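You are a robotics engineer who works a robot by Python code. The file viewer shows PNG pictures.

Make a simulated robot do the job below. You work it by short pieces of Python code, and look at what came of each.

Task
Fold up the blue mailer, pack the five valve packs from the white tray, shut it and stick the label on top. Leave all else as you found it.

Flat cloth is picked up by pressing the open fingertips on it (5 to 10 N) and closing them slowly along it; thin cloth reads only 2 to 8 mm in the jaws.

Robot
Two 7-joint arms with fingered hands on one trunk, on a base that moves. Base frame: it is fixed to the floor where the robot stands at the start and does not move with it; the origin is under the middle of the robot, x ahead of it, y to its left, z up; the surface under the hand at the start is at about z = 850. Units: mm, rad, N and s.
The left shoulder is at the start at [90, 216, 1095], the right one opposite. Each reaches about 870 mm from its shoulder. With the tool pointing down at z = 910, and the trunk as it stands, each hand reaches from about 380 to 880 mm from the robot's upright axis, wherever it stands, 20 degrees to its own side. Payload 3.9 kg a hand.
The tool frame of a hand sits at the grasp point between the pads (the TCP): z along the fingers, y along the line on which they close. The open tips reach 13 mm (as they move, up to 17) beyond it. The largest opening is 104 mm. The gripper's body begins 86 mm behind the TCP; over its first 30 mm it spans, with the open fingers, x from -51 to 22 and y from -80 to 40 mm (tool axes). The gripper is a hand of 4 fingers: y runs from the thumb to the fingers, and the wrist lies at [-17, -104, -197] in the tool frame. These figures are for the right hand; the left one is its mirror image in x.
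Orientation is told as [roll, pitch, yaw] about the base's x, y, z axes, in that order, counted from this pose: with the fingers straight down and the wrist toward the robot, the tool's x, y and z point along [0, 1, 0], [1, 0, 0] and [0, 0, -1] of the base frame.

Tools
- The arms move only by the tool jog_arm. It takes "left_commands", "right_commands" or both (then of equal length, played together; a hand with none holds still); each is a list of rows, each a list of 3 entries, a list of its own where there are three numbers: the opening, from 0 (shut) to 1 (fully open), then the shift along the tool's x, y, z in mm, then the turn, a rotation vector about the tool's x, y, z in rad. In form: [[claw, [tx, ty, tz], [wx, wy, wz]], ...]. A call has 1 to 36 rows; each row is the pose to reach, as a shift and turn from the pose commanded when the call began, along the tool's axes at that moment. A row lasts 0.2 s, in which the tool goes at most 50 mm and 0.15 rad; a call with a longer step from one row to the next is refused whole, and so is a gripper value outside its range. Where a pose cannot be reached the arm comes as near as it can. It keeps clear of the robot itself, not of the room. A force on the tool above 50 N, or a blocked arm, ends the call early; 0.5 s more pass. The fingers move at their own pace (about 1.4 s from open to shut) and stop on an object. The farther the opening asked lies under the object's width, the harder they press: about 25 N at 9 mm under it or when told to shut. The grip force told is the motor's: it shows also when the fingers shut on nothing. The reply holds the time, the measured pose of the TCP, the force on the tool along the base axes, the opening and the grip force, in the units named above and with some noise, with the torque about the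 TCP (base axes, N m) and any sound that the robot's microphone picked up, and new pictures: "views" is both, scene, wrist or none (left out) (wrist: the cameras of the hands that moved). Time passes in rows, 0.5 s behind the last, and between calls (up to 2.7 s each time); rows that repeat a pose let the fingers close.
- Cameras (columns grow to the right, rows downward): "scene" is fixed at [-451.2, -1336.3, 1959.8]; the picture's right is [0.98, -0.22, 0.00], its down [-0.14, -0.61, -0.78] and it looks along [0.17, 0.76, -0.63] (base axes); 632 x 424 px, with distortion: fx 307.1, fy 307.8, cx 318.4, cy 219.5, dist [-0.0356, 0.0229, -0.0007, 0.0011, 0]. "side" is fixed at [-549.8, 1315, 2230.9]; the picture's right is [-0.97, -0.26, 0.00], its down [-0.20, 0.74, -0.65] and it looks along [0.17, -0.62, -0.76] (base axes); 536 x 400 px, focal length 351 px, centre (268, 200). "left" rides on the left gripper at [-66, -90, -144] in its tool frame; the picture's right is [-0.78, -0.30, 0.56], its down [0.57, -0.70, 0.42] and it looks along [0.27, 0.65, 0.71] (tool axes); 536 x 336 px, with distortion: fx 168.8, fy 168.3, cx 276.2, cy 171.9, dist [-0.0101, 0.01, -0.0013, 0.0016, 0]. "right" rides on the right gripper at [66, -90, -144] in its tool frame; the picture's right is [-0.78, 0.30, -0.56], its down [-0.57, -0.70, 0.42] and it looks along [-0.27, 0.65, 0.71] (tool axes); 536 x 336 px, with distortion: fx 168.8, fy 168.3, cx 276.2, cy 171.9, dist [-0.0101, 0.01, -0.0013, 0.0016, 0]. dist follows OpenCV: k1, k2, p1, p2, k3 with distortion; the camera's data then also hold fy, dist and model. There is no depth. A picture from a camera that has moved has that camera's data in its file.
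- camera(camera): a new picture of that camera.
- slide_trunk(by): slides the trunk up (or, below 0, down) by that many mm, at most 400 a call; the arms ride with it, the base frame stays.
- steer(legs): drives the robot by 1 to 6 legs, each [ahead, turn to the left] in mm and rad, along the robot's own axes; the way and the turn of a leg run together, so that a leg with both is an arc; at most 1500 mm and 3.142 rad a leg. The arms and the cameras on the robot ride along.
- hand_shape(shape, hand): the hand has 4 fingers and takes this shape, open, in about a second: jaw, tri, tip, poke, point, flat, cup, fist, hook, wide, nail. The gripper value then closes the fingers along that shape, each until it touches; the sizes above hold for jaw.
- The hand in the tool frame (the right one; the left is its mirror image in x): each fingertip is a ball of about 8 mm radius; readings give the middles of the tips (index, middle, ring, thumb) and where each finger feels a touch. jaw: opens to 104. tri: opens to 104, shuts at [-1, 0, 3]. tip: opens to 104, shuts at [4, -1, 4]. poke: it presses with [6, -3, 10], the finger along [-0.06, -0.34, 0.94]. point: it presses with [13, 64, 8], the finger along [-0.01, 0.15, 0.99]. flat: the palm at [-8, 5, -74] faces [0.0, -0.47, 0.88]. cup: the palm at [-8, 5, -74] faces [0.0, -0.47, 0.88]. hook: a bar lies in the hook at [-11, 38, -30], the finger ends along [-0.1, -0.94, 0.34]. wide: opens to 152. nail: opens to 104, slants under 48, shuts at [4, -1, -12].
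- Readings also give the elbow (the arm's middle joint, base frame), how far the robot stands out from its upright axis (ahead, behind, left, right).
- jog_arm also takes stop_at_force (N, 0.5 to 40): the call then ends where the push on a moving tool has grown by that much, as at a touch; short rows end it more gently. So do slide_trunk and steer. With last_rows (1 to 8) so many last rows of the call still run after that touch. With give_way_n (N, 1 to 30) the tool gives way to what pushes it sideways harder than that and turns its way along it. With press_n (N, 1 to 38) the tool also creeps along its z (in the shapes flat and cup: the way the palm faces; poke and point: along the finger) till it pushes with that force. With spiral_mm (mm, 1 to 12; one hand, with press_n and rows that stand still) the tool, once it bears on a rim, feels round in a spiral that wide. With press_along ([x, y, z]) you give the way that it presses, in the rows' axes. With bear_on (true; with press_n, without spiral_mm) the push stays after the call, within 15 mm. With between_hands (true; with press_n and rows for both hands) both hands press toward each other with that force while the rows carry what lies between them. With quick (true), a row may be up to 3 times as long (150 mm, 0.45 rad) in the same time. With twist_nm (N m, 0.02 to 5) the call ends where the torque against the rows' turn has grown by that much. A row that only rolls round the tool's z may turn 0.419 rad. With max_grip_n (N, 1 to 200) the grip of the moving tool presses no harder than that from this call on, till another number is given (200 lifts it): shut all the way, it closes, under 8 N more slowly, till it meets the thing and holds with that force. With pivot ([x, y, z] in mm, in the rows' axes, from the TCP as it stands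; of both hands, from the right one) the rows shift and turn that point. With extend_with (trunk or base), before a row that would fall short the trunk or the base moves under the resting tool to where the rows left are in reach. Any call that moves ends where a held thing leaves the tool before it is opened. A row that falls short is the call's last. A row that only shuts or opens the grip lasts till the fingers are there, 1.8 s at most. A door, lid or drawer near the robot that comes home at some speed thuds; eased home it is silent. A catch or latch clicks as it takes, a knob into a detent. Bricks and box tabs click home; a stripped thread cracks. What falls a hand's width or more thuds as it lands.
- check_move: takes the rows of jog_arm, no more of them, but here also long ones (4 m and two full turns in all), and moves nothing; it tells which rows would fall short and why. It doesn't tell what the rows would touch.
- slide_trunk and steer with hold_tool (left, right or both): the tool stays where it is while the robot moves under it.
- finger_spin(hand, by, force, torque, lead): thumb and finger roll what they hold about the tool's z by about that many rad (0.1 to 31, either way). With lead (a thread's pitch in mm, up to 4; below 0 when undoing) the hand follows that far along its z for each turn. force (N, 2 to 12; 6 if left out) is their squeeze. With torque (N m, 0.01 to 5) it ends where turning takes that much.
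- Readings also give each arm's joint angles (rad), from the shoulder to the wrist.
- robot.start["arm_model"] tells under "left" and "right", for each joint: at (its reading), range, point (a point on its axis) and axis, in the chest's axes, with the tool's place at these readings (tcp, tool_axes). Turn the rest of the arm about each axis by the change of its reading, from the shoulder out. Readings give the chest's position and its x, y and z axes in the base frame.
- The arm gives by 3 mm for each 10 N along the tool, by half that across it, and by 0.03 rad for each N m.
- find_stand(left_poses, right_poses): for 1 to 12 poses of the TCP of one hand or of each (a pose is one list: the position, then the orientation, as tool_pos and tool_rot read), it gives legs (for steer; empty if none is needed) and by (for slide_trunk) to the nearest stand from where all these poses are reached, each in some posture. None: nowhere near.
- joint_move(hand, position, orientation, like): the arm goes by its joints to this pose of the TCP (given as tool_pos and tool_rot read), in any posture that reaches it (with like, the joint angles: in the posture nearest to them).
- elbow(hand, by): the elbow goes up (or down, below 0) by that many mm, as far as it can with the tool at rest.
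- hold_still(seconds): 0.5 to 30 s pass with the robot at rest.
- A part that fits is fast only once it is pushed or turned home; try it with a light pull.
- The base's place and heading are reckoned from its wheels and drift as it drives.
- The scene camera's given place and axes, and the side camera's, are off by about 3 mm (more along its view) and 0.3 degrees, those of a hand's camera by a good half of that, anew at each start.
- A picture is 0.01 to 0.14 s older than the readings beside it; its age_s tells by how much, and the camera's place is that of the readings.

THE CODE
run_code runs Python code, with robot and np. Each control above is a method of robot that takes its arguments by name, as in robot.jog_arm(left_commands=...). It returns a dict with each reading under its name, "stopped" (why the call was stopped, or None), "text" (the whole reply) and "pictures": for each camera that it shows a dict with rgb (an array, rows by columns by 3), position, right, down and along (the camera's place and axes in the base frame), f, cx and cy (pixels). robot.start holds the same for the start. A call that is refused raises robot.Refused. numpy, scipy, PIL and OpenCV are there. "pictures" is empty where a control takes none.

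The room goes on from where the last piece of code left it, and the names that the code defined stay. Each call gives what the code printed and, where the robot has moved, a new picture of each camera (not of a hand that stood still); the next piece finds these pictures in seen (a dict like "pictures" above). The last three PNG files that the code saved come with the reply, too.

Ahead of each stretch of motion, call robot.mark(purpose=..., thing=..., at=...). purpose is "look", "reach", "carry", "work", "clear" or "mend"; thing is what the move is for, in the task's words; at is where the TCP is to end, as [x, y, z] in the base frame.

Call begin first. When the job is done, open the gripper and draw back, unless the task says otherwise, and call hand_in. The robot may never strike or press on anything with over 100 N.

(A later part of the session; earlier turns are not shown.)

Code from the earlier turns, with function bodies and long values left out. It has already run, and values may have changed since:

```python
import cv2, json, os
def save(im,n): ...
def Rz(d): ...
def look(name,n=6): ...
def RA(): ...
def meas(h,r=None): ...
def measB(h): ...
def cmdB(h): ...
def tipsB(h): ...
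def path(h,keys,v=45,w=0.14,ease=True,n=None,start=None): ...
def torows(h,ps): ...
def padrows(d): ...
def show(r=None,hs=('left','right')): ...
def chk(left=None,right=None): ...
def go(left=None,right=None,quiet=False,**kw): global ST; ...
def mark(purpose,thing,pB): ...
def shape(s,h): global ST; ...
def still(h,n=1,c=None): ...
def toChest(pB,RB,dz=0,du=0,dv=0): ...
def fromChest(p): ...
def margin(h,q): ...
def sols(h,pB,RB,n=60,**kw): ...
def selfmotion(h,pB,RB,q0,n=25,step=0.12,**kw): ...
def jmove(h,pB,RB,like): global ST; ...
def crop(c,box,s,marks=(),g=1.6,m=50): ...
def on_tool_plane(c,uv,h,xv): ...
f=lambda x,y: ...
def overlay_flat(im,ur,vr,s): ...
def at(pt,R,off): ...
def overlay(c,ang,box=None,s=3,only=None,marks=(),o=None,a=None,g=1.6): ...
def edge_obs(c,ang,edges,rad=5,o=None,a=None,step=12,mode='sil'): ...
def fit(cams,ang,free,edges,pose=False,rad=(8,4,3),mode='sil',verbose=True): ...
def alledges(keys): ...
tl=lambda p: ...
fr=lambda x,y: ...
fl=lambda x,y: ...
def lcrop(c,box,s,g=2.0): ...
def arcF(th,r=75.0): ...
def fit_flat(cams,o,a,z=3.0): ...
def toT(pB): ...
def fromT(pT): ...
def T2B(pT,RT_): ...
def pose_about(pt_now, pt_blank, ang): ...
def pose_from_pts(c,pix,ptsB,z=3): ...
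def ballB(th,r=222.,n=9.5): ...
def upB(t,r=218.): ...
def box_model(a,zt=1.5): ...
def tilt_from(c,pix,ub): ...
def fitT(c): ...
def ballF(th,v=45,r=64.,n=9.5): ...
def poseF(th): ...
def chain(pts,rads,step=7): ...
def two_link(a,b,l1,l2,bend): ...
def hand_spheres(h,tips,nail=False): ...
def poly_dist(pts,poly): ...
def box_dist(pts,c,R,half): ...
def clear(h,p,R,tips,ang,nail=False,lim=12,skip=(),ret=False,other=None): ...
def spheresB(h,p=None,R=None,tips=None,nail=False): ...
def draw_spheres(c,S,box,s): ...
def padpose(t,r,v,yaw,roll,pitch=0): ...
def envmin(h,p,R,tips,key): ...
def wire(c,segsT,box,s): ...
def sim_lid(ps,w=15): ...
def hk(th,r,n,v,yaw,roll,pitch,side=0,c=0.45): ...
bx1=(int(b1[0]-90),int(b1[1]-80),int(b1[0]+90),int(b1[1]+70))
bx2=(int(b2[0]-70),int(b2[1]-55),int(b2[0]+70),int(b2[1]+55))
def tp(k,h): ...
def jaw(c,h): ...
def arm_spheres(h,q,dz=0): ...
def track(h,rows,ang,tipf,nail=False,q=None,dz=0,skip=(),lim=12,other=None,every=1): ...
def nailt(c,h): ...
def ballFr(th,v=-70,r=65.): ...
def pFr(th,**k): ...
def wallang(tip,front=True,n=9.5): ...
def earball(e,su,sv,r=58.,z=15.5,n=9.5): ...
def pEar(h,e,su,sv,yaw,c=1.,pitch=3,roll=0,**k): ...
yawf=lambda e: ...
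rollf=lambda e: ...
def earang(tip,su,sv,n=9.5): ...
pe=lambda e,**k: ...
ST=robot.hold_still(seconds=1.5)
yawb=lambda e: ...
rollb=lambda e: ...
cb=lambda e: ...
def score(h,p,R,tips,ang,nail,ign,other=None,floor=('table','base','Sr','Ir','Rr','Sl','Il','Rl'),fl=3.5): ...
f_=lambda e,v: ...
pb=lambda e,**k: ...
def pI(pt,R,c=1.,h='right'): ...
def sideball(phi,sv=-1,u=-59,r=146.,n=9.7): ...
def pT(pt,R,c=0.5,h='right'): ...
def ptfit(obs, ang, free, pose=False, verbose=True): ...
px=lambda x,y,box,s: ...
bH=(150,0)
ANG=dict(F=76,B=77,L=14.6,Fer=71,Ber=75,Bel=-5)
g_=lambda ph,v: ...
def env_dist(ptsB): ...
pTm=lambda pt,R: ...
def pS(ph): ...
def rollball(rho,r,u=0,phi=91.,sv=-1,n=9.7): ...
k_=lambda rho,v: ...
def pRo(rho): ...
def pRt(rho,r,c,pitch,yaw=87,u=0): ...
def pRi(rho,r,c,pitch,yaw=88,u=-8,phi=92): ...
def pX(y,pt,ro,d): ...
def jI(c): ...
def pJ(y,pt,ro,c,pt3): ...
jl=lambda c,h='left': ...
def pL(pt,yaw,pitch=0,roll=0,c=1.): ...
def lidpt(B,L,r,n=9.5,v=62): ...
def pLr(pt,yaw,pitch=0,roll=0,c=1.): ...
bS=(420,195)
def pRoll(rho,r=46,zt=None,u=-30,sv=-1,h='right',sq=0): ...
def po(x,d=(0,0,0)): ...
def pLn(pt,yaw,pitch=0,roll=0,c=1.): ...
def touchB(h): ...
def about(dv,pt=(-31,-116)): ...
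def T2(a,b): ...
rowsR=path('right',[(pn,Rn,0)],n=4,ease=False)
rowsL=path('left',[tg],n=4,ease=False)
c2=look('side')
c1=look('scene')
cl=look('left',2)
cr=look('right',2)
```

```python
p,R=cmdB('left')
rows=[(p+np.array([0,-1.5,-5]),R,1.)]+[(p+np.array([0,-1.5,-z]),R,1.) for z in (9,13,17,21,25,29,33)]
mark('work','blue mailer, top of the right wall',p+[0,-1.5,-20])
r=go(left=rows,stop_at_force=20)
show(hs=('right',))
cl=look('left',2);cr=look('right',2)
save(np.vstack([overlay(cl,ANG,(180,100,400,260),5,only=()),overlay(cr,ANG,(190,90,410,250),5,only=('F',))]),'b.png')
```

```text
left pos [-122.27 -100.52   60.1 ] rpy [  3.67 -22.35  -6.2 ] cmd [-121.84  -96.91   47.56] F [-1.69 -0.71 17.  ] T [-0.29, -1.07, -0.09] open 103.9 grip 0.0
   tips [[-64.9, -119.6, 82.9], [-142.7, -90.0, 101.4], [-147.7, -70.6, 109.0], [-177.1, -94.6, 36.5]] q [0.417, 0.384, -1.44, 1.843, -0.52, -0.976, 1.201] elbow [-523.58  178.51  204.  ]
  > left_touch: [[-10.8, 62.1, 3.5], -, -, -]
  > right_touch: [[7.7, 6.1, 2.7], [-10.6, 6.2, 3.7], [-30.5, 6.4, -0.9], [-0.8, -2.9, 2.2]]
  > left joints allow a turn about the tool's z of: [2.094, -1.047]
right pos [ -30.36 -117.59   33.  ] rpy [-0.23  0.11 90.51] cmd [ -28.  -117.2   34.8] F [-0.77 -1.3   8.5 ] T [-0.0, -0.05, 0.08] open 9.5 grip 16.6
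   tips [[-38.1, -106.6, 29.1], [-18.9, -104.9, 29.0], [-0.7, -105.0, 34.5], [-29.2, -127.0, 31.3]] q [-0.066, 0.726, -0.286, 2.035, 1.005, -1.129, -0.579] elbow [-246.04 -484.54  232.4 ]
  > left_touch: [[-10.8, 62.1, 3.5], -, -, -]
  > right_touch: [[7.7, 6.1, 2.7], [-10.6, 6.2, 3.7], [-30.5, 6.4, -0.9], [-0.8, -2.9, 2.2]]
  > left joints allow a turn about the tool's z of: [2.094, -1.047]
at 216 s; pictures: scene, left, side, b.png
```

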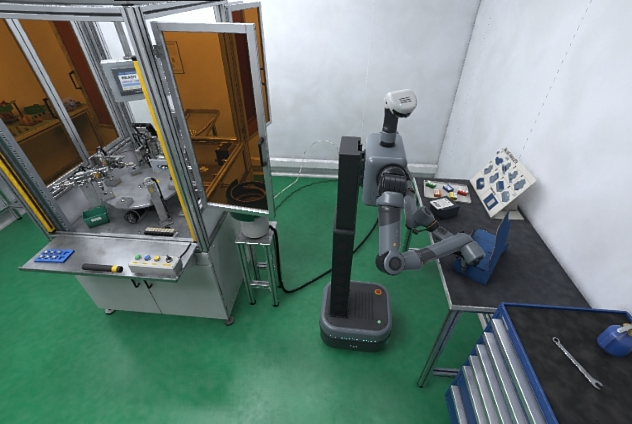

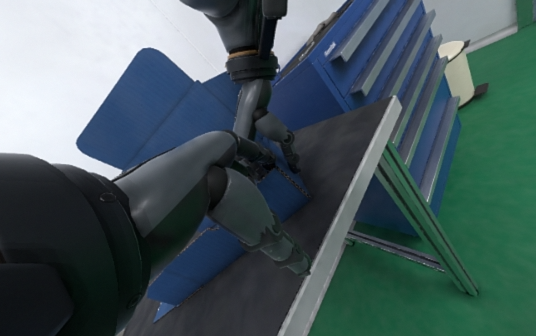

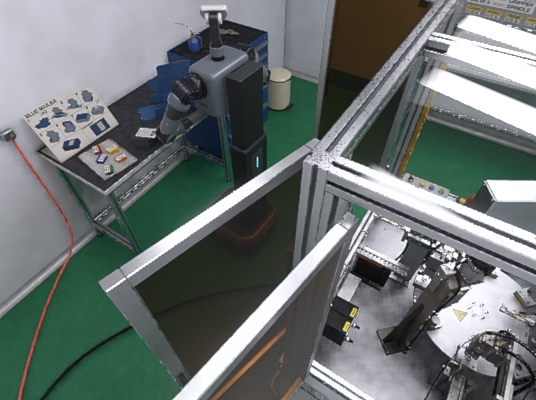

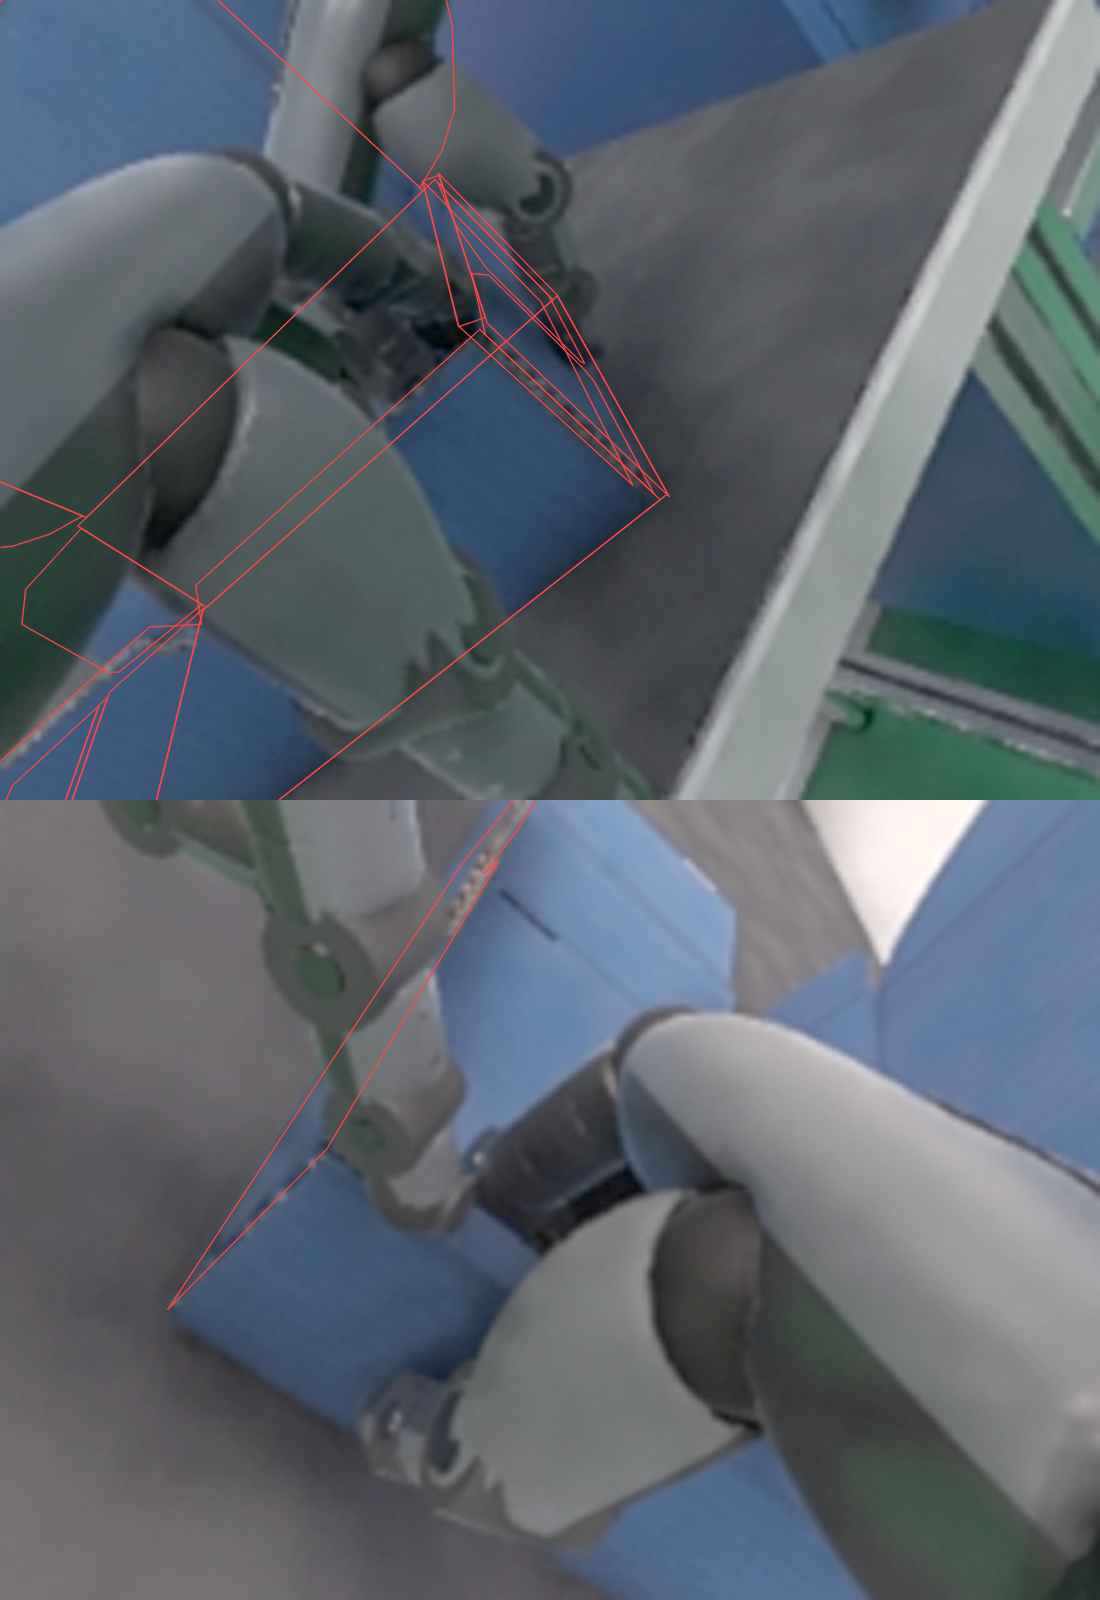

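```python
print(ST['text'])
p,R=cmdB('left')
rows=[(p+np.array([0,0.5,10]),R,1.),(p+np.array([0,1.0,20]),R,1.),(p+np.array([0,2.5,26]),R,1.),(p+np.array([0,3.5,26.5]),R,1.)]
mark('mend','blue mailer, top of the right wall',rows[-1][0])
r=go(left=rows)
show(hs=('right',))
cl=look('left',2);cr=look('right',2)
save(np.vstack([crop(cl,(230,130,340,210),10),crop(cr,(230,120,340,200),10)]),'b.png')
```

```text
clock: 216.3
left_tool_pos: [378.5, -443.5, 910.1]
left_tool_rot: [0.064, -0.39, -1.015]
left_force: [-1.6, 0.9, 17.0]
left_torque: [-1.02, -0.43, -0.09]
left_opening: 103.9
left_finger_force: 0.0
left_shape: nail
left_fingertips: [[-12.8, 63.3, 0.5], [11.2, -4.1, -45.7], [30.5, -7.8, -54.2], [-0.1, -60.0, 0.8]]
left_touch: [[-10.8, 62.1, 3.5], -, -, -]
left_joint angles: [0.417, 0.384, -1.44, 1.843, -0.52, -0.976, 1.201]
left_elbow: [350.9, 44.5, 1054.0]
right_tool_pos: [421.7, -526.4, 883.0]
right_tool_rot: [-0.004, 0.002, 0.673]
right_force: [-1.5, -0.2, 8.5]
right_torque: [-0.04, -0.03, 0.08]
right_opening: 9.5
right_finger_force: 16.6
right_shape: jaw
right_fingertips: [[7.7, 11.1, 3.8], [-11.6, 12.6, 4.0], [-29.8, 12.3, -1.4], [-1.1, -9.4, 1.7]]
right_touch: [[7.7, 6.1, 2.7], [-10.6, 6.2, 3.7], [-30.5, 6.4, -0.9], [-0.8, -2.9, 2.2]]
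right_joint angles: [-0.066, 0.726, -0.286, 2.035, 1.005, -1.129, -0.579]
right_elbow: [-0.2, -582.7, 1082.4]
left joints allow a turn about the tool's z of: [2.094, -1.047]
trunk travel left (down, up): [-758.0, 182.0]
robot x, y, heading: [59.3, -168.5, -0.34]
stands out: [520.0, 241.0, 350.0, 487.0]
chest position: [61.3, -166.9, 1305.6]
chest axes: [[0.943, -0.3328, 0.0028], [0.3328, 0.943, -0.0009], [-0.0023, 0.0018, 1.0]]
stops so far: 2, the hardest at 52 N
left pos [-123.75  -93.01   74.4 ] rpy [  3.95 -20.11  -5.92] cmd [-121.84  -93.41   74.06] F [-0.87 -0.46 -0.7 ] T [-0.01, -0.07, -0.03] open 99.9 grip 0.1
   tips [[-79.8, -108.8, 84.0], [-142.6, -83.0, 116.5], [-147.5, -63.7, 124.5], [-179.5, -87.3, 53.0]] q [0.435, 0.391, -1.419, 1.909, -0.431, -1.044, 1.127] elbow [-519.22  180.18  207.  ]
  > left_touch: [[-15.2, 50.9, 11.8], -, -, -]
  > right_touch: [[7.0, 6.0, 3.2], [-10.8, 6.0, 4.0], [-29.9, 6.0, -0.8], [0.6, -2.6, 2.1]]
  > left joints allow a turn about the tool's z of: [1.92, -1.047]
right pos [ -29.94 -117.54   33.  ] rpy [-0.17  0.06 90.63] cmd [ -28.  -117.2   34.8] F [-1.29 -2.29  9.  ] T [0.02, -0.04, 0.03] open 8.7 grip 15.9
   tips [[-37.7, -106.5, 29.2], [-18.5, -104.8, 29.0], [-0.3, -104.9, 34.5], [-29.8, -126.1, 31.1]] q [-0.066, 0.726, -0.284, 2.039, 1.007, -1.131, -0.578] elbow [-246.04 -484.54  232.4 ]
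  > left_touch: [[-15.2, 50.9, 11.8], -, -, -]
  > right_touch: [[7.0, 6.0, 3.2], [-10.8, 6.0, 4.0], [-29.9, 6.0, -0.8], [0.6, -2.6, 2.1]]
  > left joints allow a turn about the tool's z of: [1.92, -1.047]
at 218 s; pictures: scene, left, side, b.png
```

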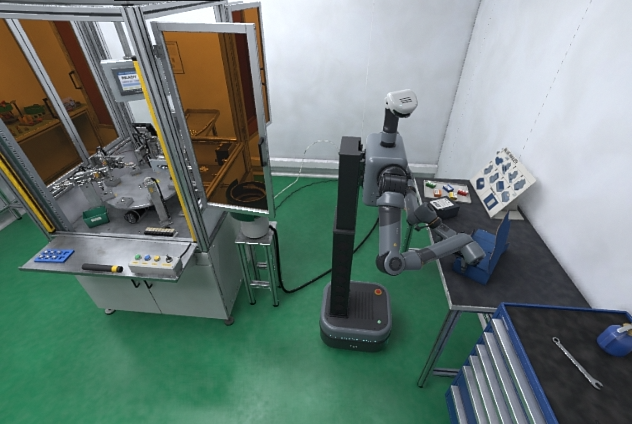

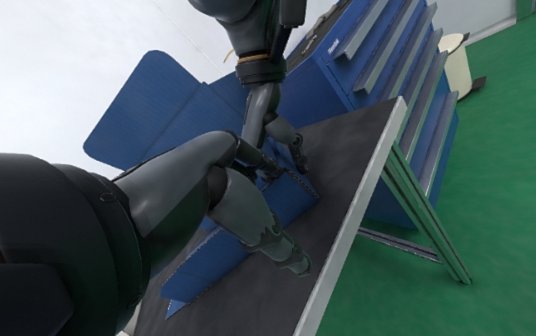

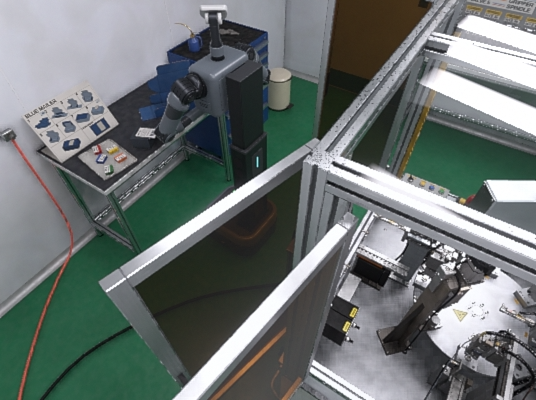

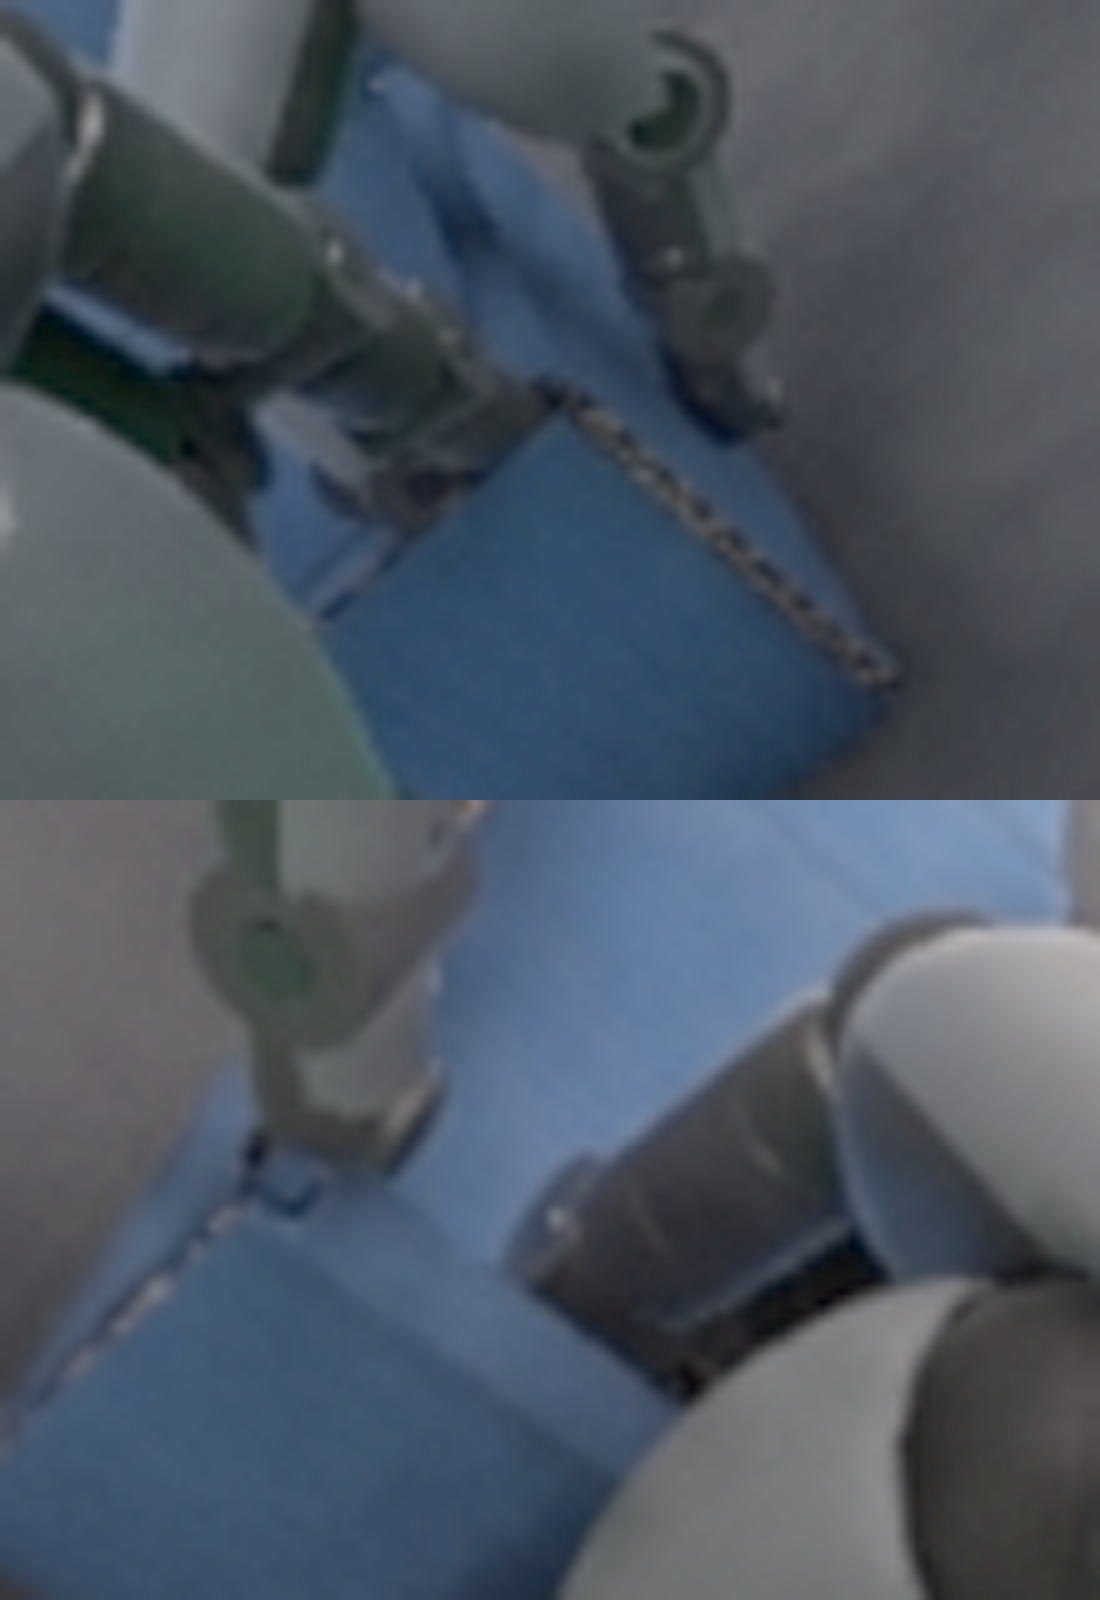

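```python
print(touchB('left'), touchB('right'))
print(ST['left_fingertips'])
r=robot.camera(camera='left'); print(r['text'][:600])
```

```text
[[-73.3, -112.7, 79.9], None, None, None] [[-37.0, -111.6, 29.8], [-19.2, -111.4, 29.0], [-0.1, -111.2, 33.9], [-30.5, -120.1, 30.9]]
[[-11.6, 45.9, 5.8], [11.2, -4.1, -45.7], [30.5, -7.8, -54.2], [-0.1, -60.0, 0.8]]
taken
at 218 s; pictures: none, as the robot has not moved
```

```python
p,R=cmdB('left')
rows=[(p+np.array([0,-0.5,6]),R,1.),(p+np.array([2,-1.5,10]),R,1.),(p+np.array([3,-2,6]),R,1.)]
mark('mend','blue mailer, top of the right wall',rows[-1][0])
r=go(left=rows)
cl=look('left',2);cr=look('right',2)
save(np.vstack([crop(cl,(230,130,340,210),10),crop(cr,(230,120,340,200),10)]),'b.png')
```

```text
left pos [-118.42  -92.36   82.4 ] rpy [  4.18 -19.88  -5.8 ] cmd [-118.84  -95.41   80.06] F [ 0.35 -0.53  0.4 ] T [-0.01, -0.0, 0.02] open 102.0 grip 0.1
   tips [[-67.8, -109.7, 95.6], [-137.2, -82.6, 124.6], [-142.1, -63.3, 132.7], [-174.3, -86.7, 61.2]] q [0.459, 0.386, -1.417, 1.92, -0.403, -1.068, 1.122] elbow [-510.63  182.72  209.2 ]
  > right_touch: [[8.4, 6.1, 3.0], [-11.4, 5.8, 4.5], [-29.9, 6.6, -0.7], [-1.3, -3.1, 2.1]]
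  > left joints allow a turn about the tool's z of: [1.745, -1.047]
at 219 s; pictures: scene, left, side, b.png
```

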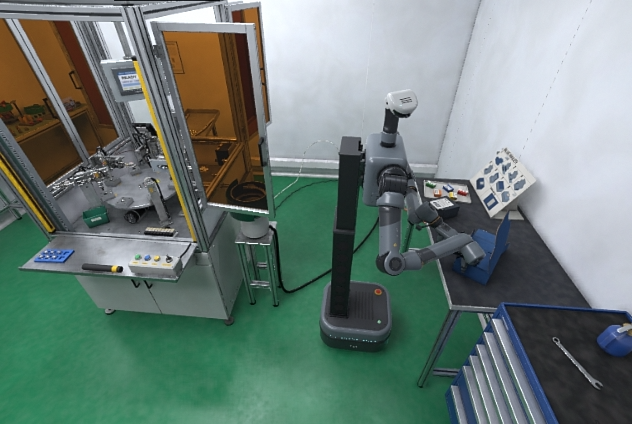

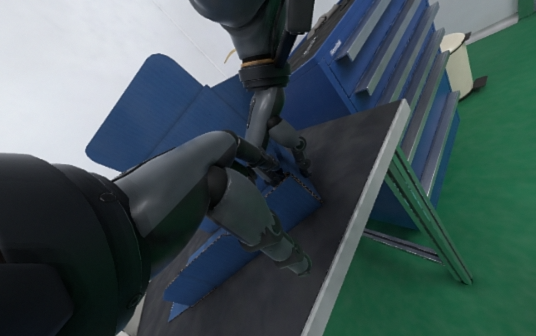

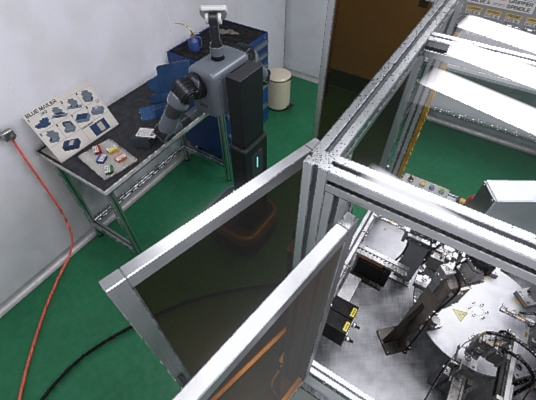

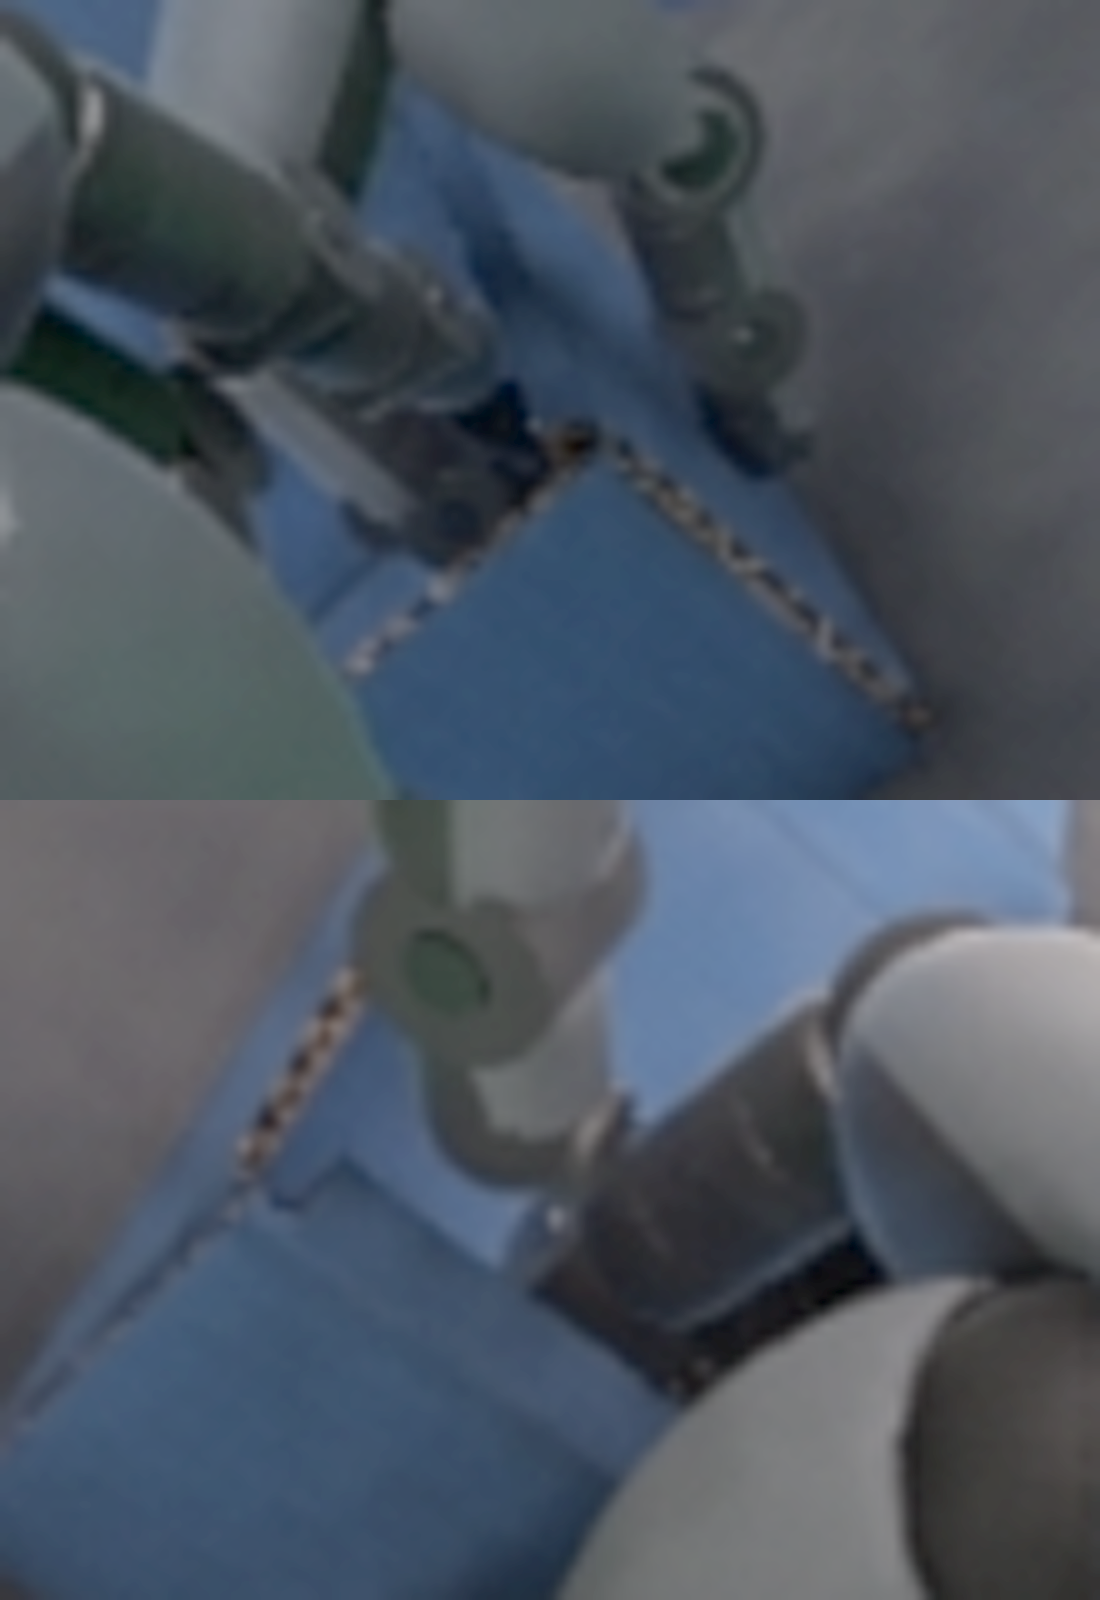

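```python
def brief(h):
    t=tipsB(h); print(h,'tip',np.round(t[0],1),'touch',touchB(h)[0],'F',np.round(RA().T@np.array(ST[h+'_force']),1),[l for l in ST['text'].split('\n') if 'sound' in l or 'click' in l or 'stopped' in l])
p,R=cmdB('left')
mark('work','blue mailer, top of the right wall',p+[2,2,-22])
r=go(left=[(p+np.array([1,0,-7]),R,1.),(p+np.array([2,0,-14]),R,1.)],quiet=True); brief('left')
for k in range(2):
    t=tipsB('left')[0]
    if t[2]<80 or 'click' in ST['text']: break
    p,R=cmdB('left'); dv=np.clip((-113.0-t[1])*0.6+1.5,-1,4)
    r=go(left=[(p+np.array([0,dv/2,-5]),R,1.),(p+np.array([0,dv,-10]),R,1.)],quiet=True); brief('left')
show()
cl=look('left',2);cr=look('right',2)
save(np.vstack([crop(cl,(230,130,340,210),10),crop(cr,(230,120,340,200),10)]),'b.png')
```

```text
left tip [ -64.2 -110.8   85.1] touch [-63.9, -112.9, 80.5] F [-2.5  2.7  5. ] []
left tip [ -59.7 -112.3   83.5] touch [-60.0, -115.2, 80.1] F [-1.8  3.1  7. ] []
left tip [ -58.8 -112.9   80.5] touch [-54.9, -116.7, 78.6] F [-4.   4.1 17.5] []
left pos [-117.43  -94.02   57.6 ] rpy [  3.32 -22.52  -5.51] cmd [-116.84  -94.14   46.06] F [-4.    4.14 17.5 ] T [-0.44, -1.13, 0.07] open 104.1 grip 0.2
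   tips [[-58.8, -112.9, 80.5], [-138.0, -83.5, 98.8], [-143.3, -64.1, 106.2], [-172.3, -88.8, 33.9]] q [0.414, 0.382, -1.424, 1.829, -0.518, -0.96, 1.204] elbow [-524.07  177.88  201.9 ]
right pos [ -29.72 -117.58   32.5 ] rpy [-0.29  0.29 90.51] cmd [ -28.  -117.2   34.8] F [ 1.73 -4.28  8.6 ] T [-0.01, 0.02, 0.08] open 8.8 grip 16.0
   tips [[-37.5, -106.6, 28.6], [-19.5, -106.6, 28.7], [0.6, -106.3, 33.5], [-29.9, -127.1, 30.4]] q [-0.066, 0.728, -0.283, 2.035, 1.007, -1.131, -0.579] elbow [-246.04 -484.54  232.4 ]
  > left_touch: [[-16.8, 67.6, 4.3], -, -, -]
  > right_touch: [[8.2, 6.4, 4.1], [-10.7, 6.0, 4.1], [-30.5, 5.3, -0.3], [0.3, -4.7, 2.0]]
  > left joints allow a turn about the tool's z of: [2.094, -1.047]
at 221 s; pictures: scene, left, side, b.png
```

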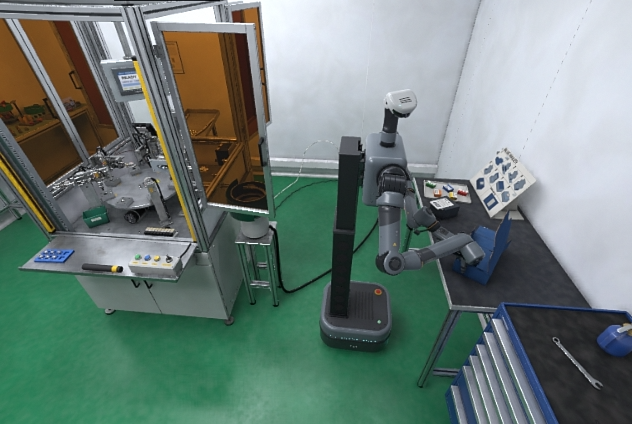

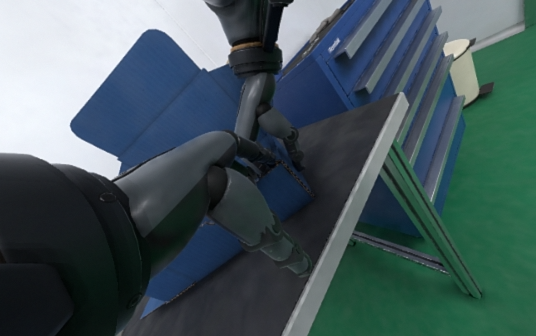

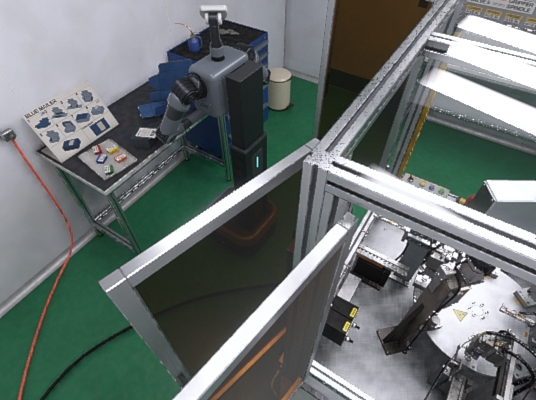

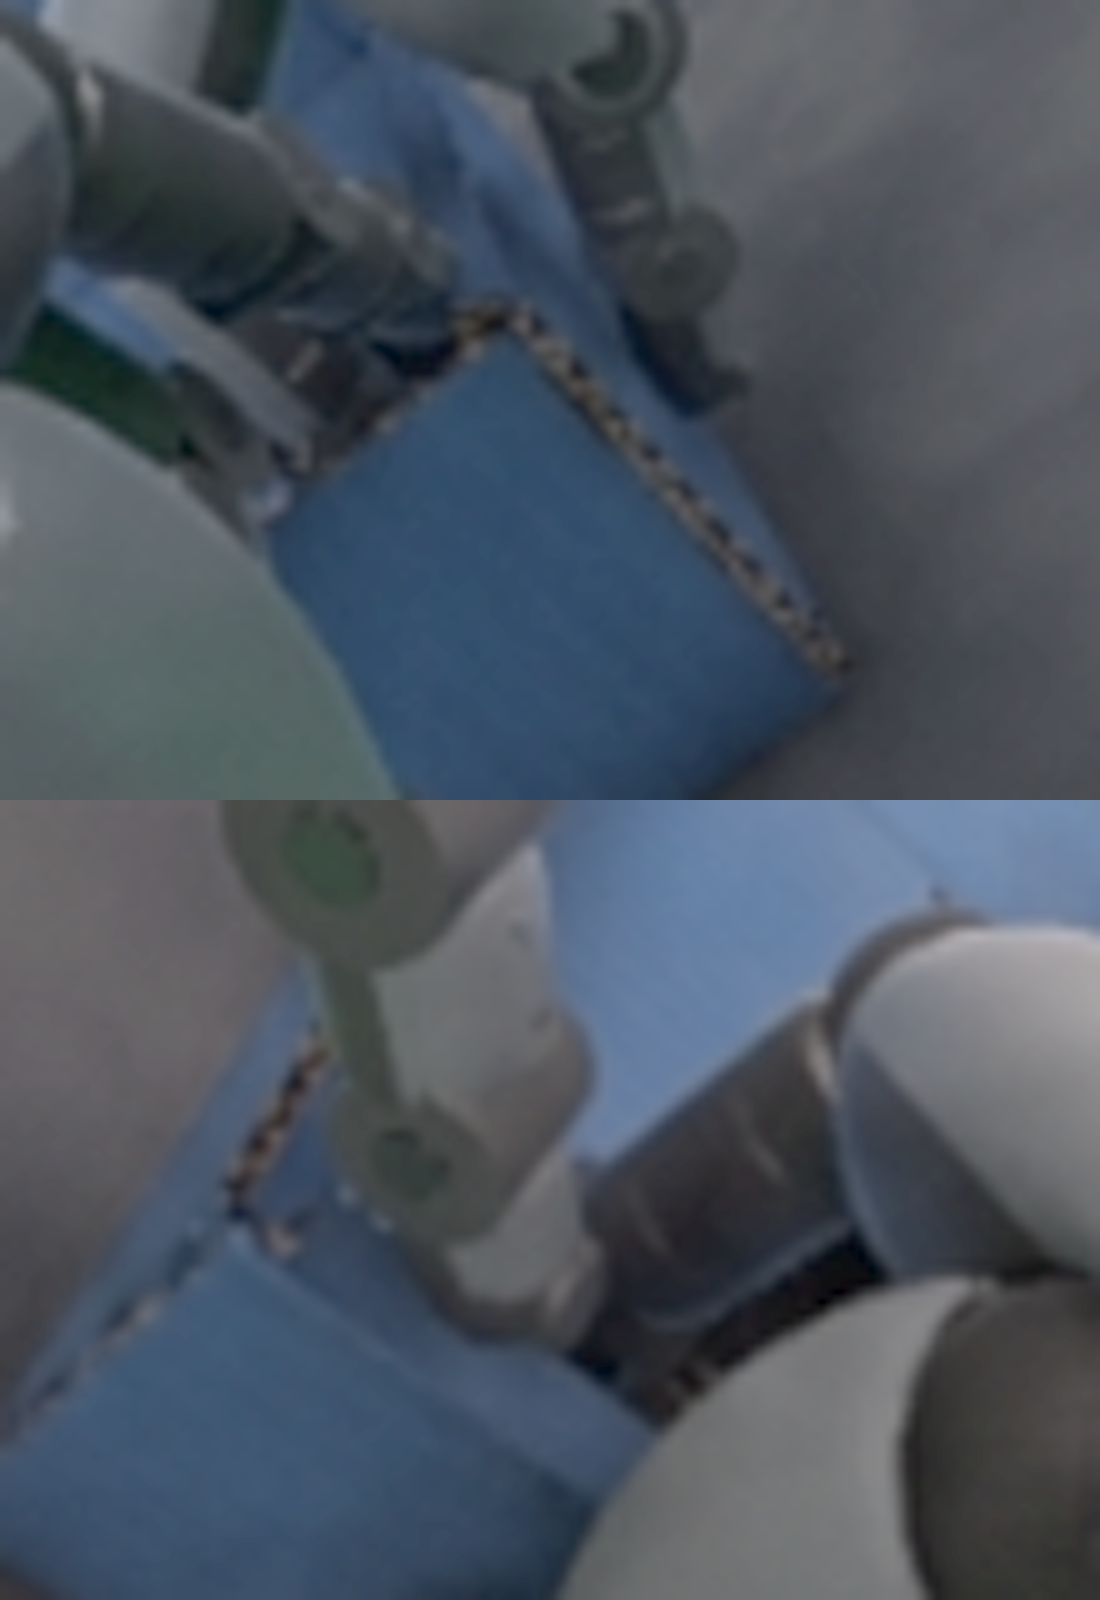

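```python
print([k for k in ST.keys()])
cl=look('left',8);cr=look('right',8); c2=look('side',8); c1=look('scene',8)
a90=dict(ANG,Rr=90,Ir=90)
save(np.vstack([crop(cr,(220,120,370,260),7,g=2.0),overlay(cr,a90,(220,120,370,260),7,only=('F','Sr','Rr','Ir'),g=2.0)]),'a.png')
save(np.vstack([crop(cl,(220,110,340,210),9,g=2.2),overlay(cl,a90,(220,110,340,210),9,only=('F','Sr','Rr','Ir'),g=2.2)]),'b.png')
save(np.hstack([crop(c1,(440,220,520,300),9,g=2),crop(c2,(140,60,220,140),9,g=2)]),'c.png')
```

```text
['stopped', 'text', 'clock', 'left_tool_pos', 'left_tool_rot', 'left_force', 'left_torque', 'left_opening', 'left_finger_force', 'left_shape', 'left_fingertips', 'left_touch', 'left_joint angles', 'left_elbow', 'right_tool_pos', 'right_tool_rot', 'right_force', 'right_torque', 'right_opening', 'right_finger_force', 'right_shape', 'right_fingertips', 'right_touch', 'right_joint angles', 'right_elbow', "left joints allow a turn about the tool's z of", 'trunk travel left (down, up)', 'robot x, y, heading', 'stands out', 'chest position', 'chest axes', 'stops so far', 'pictures']
at 221 s; pictures: a.png, b.png, c.png
```

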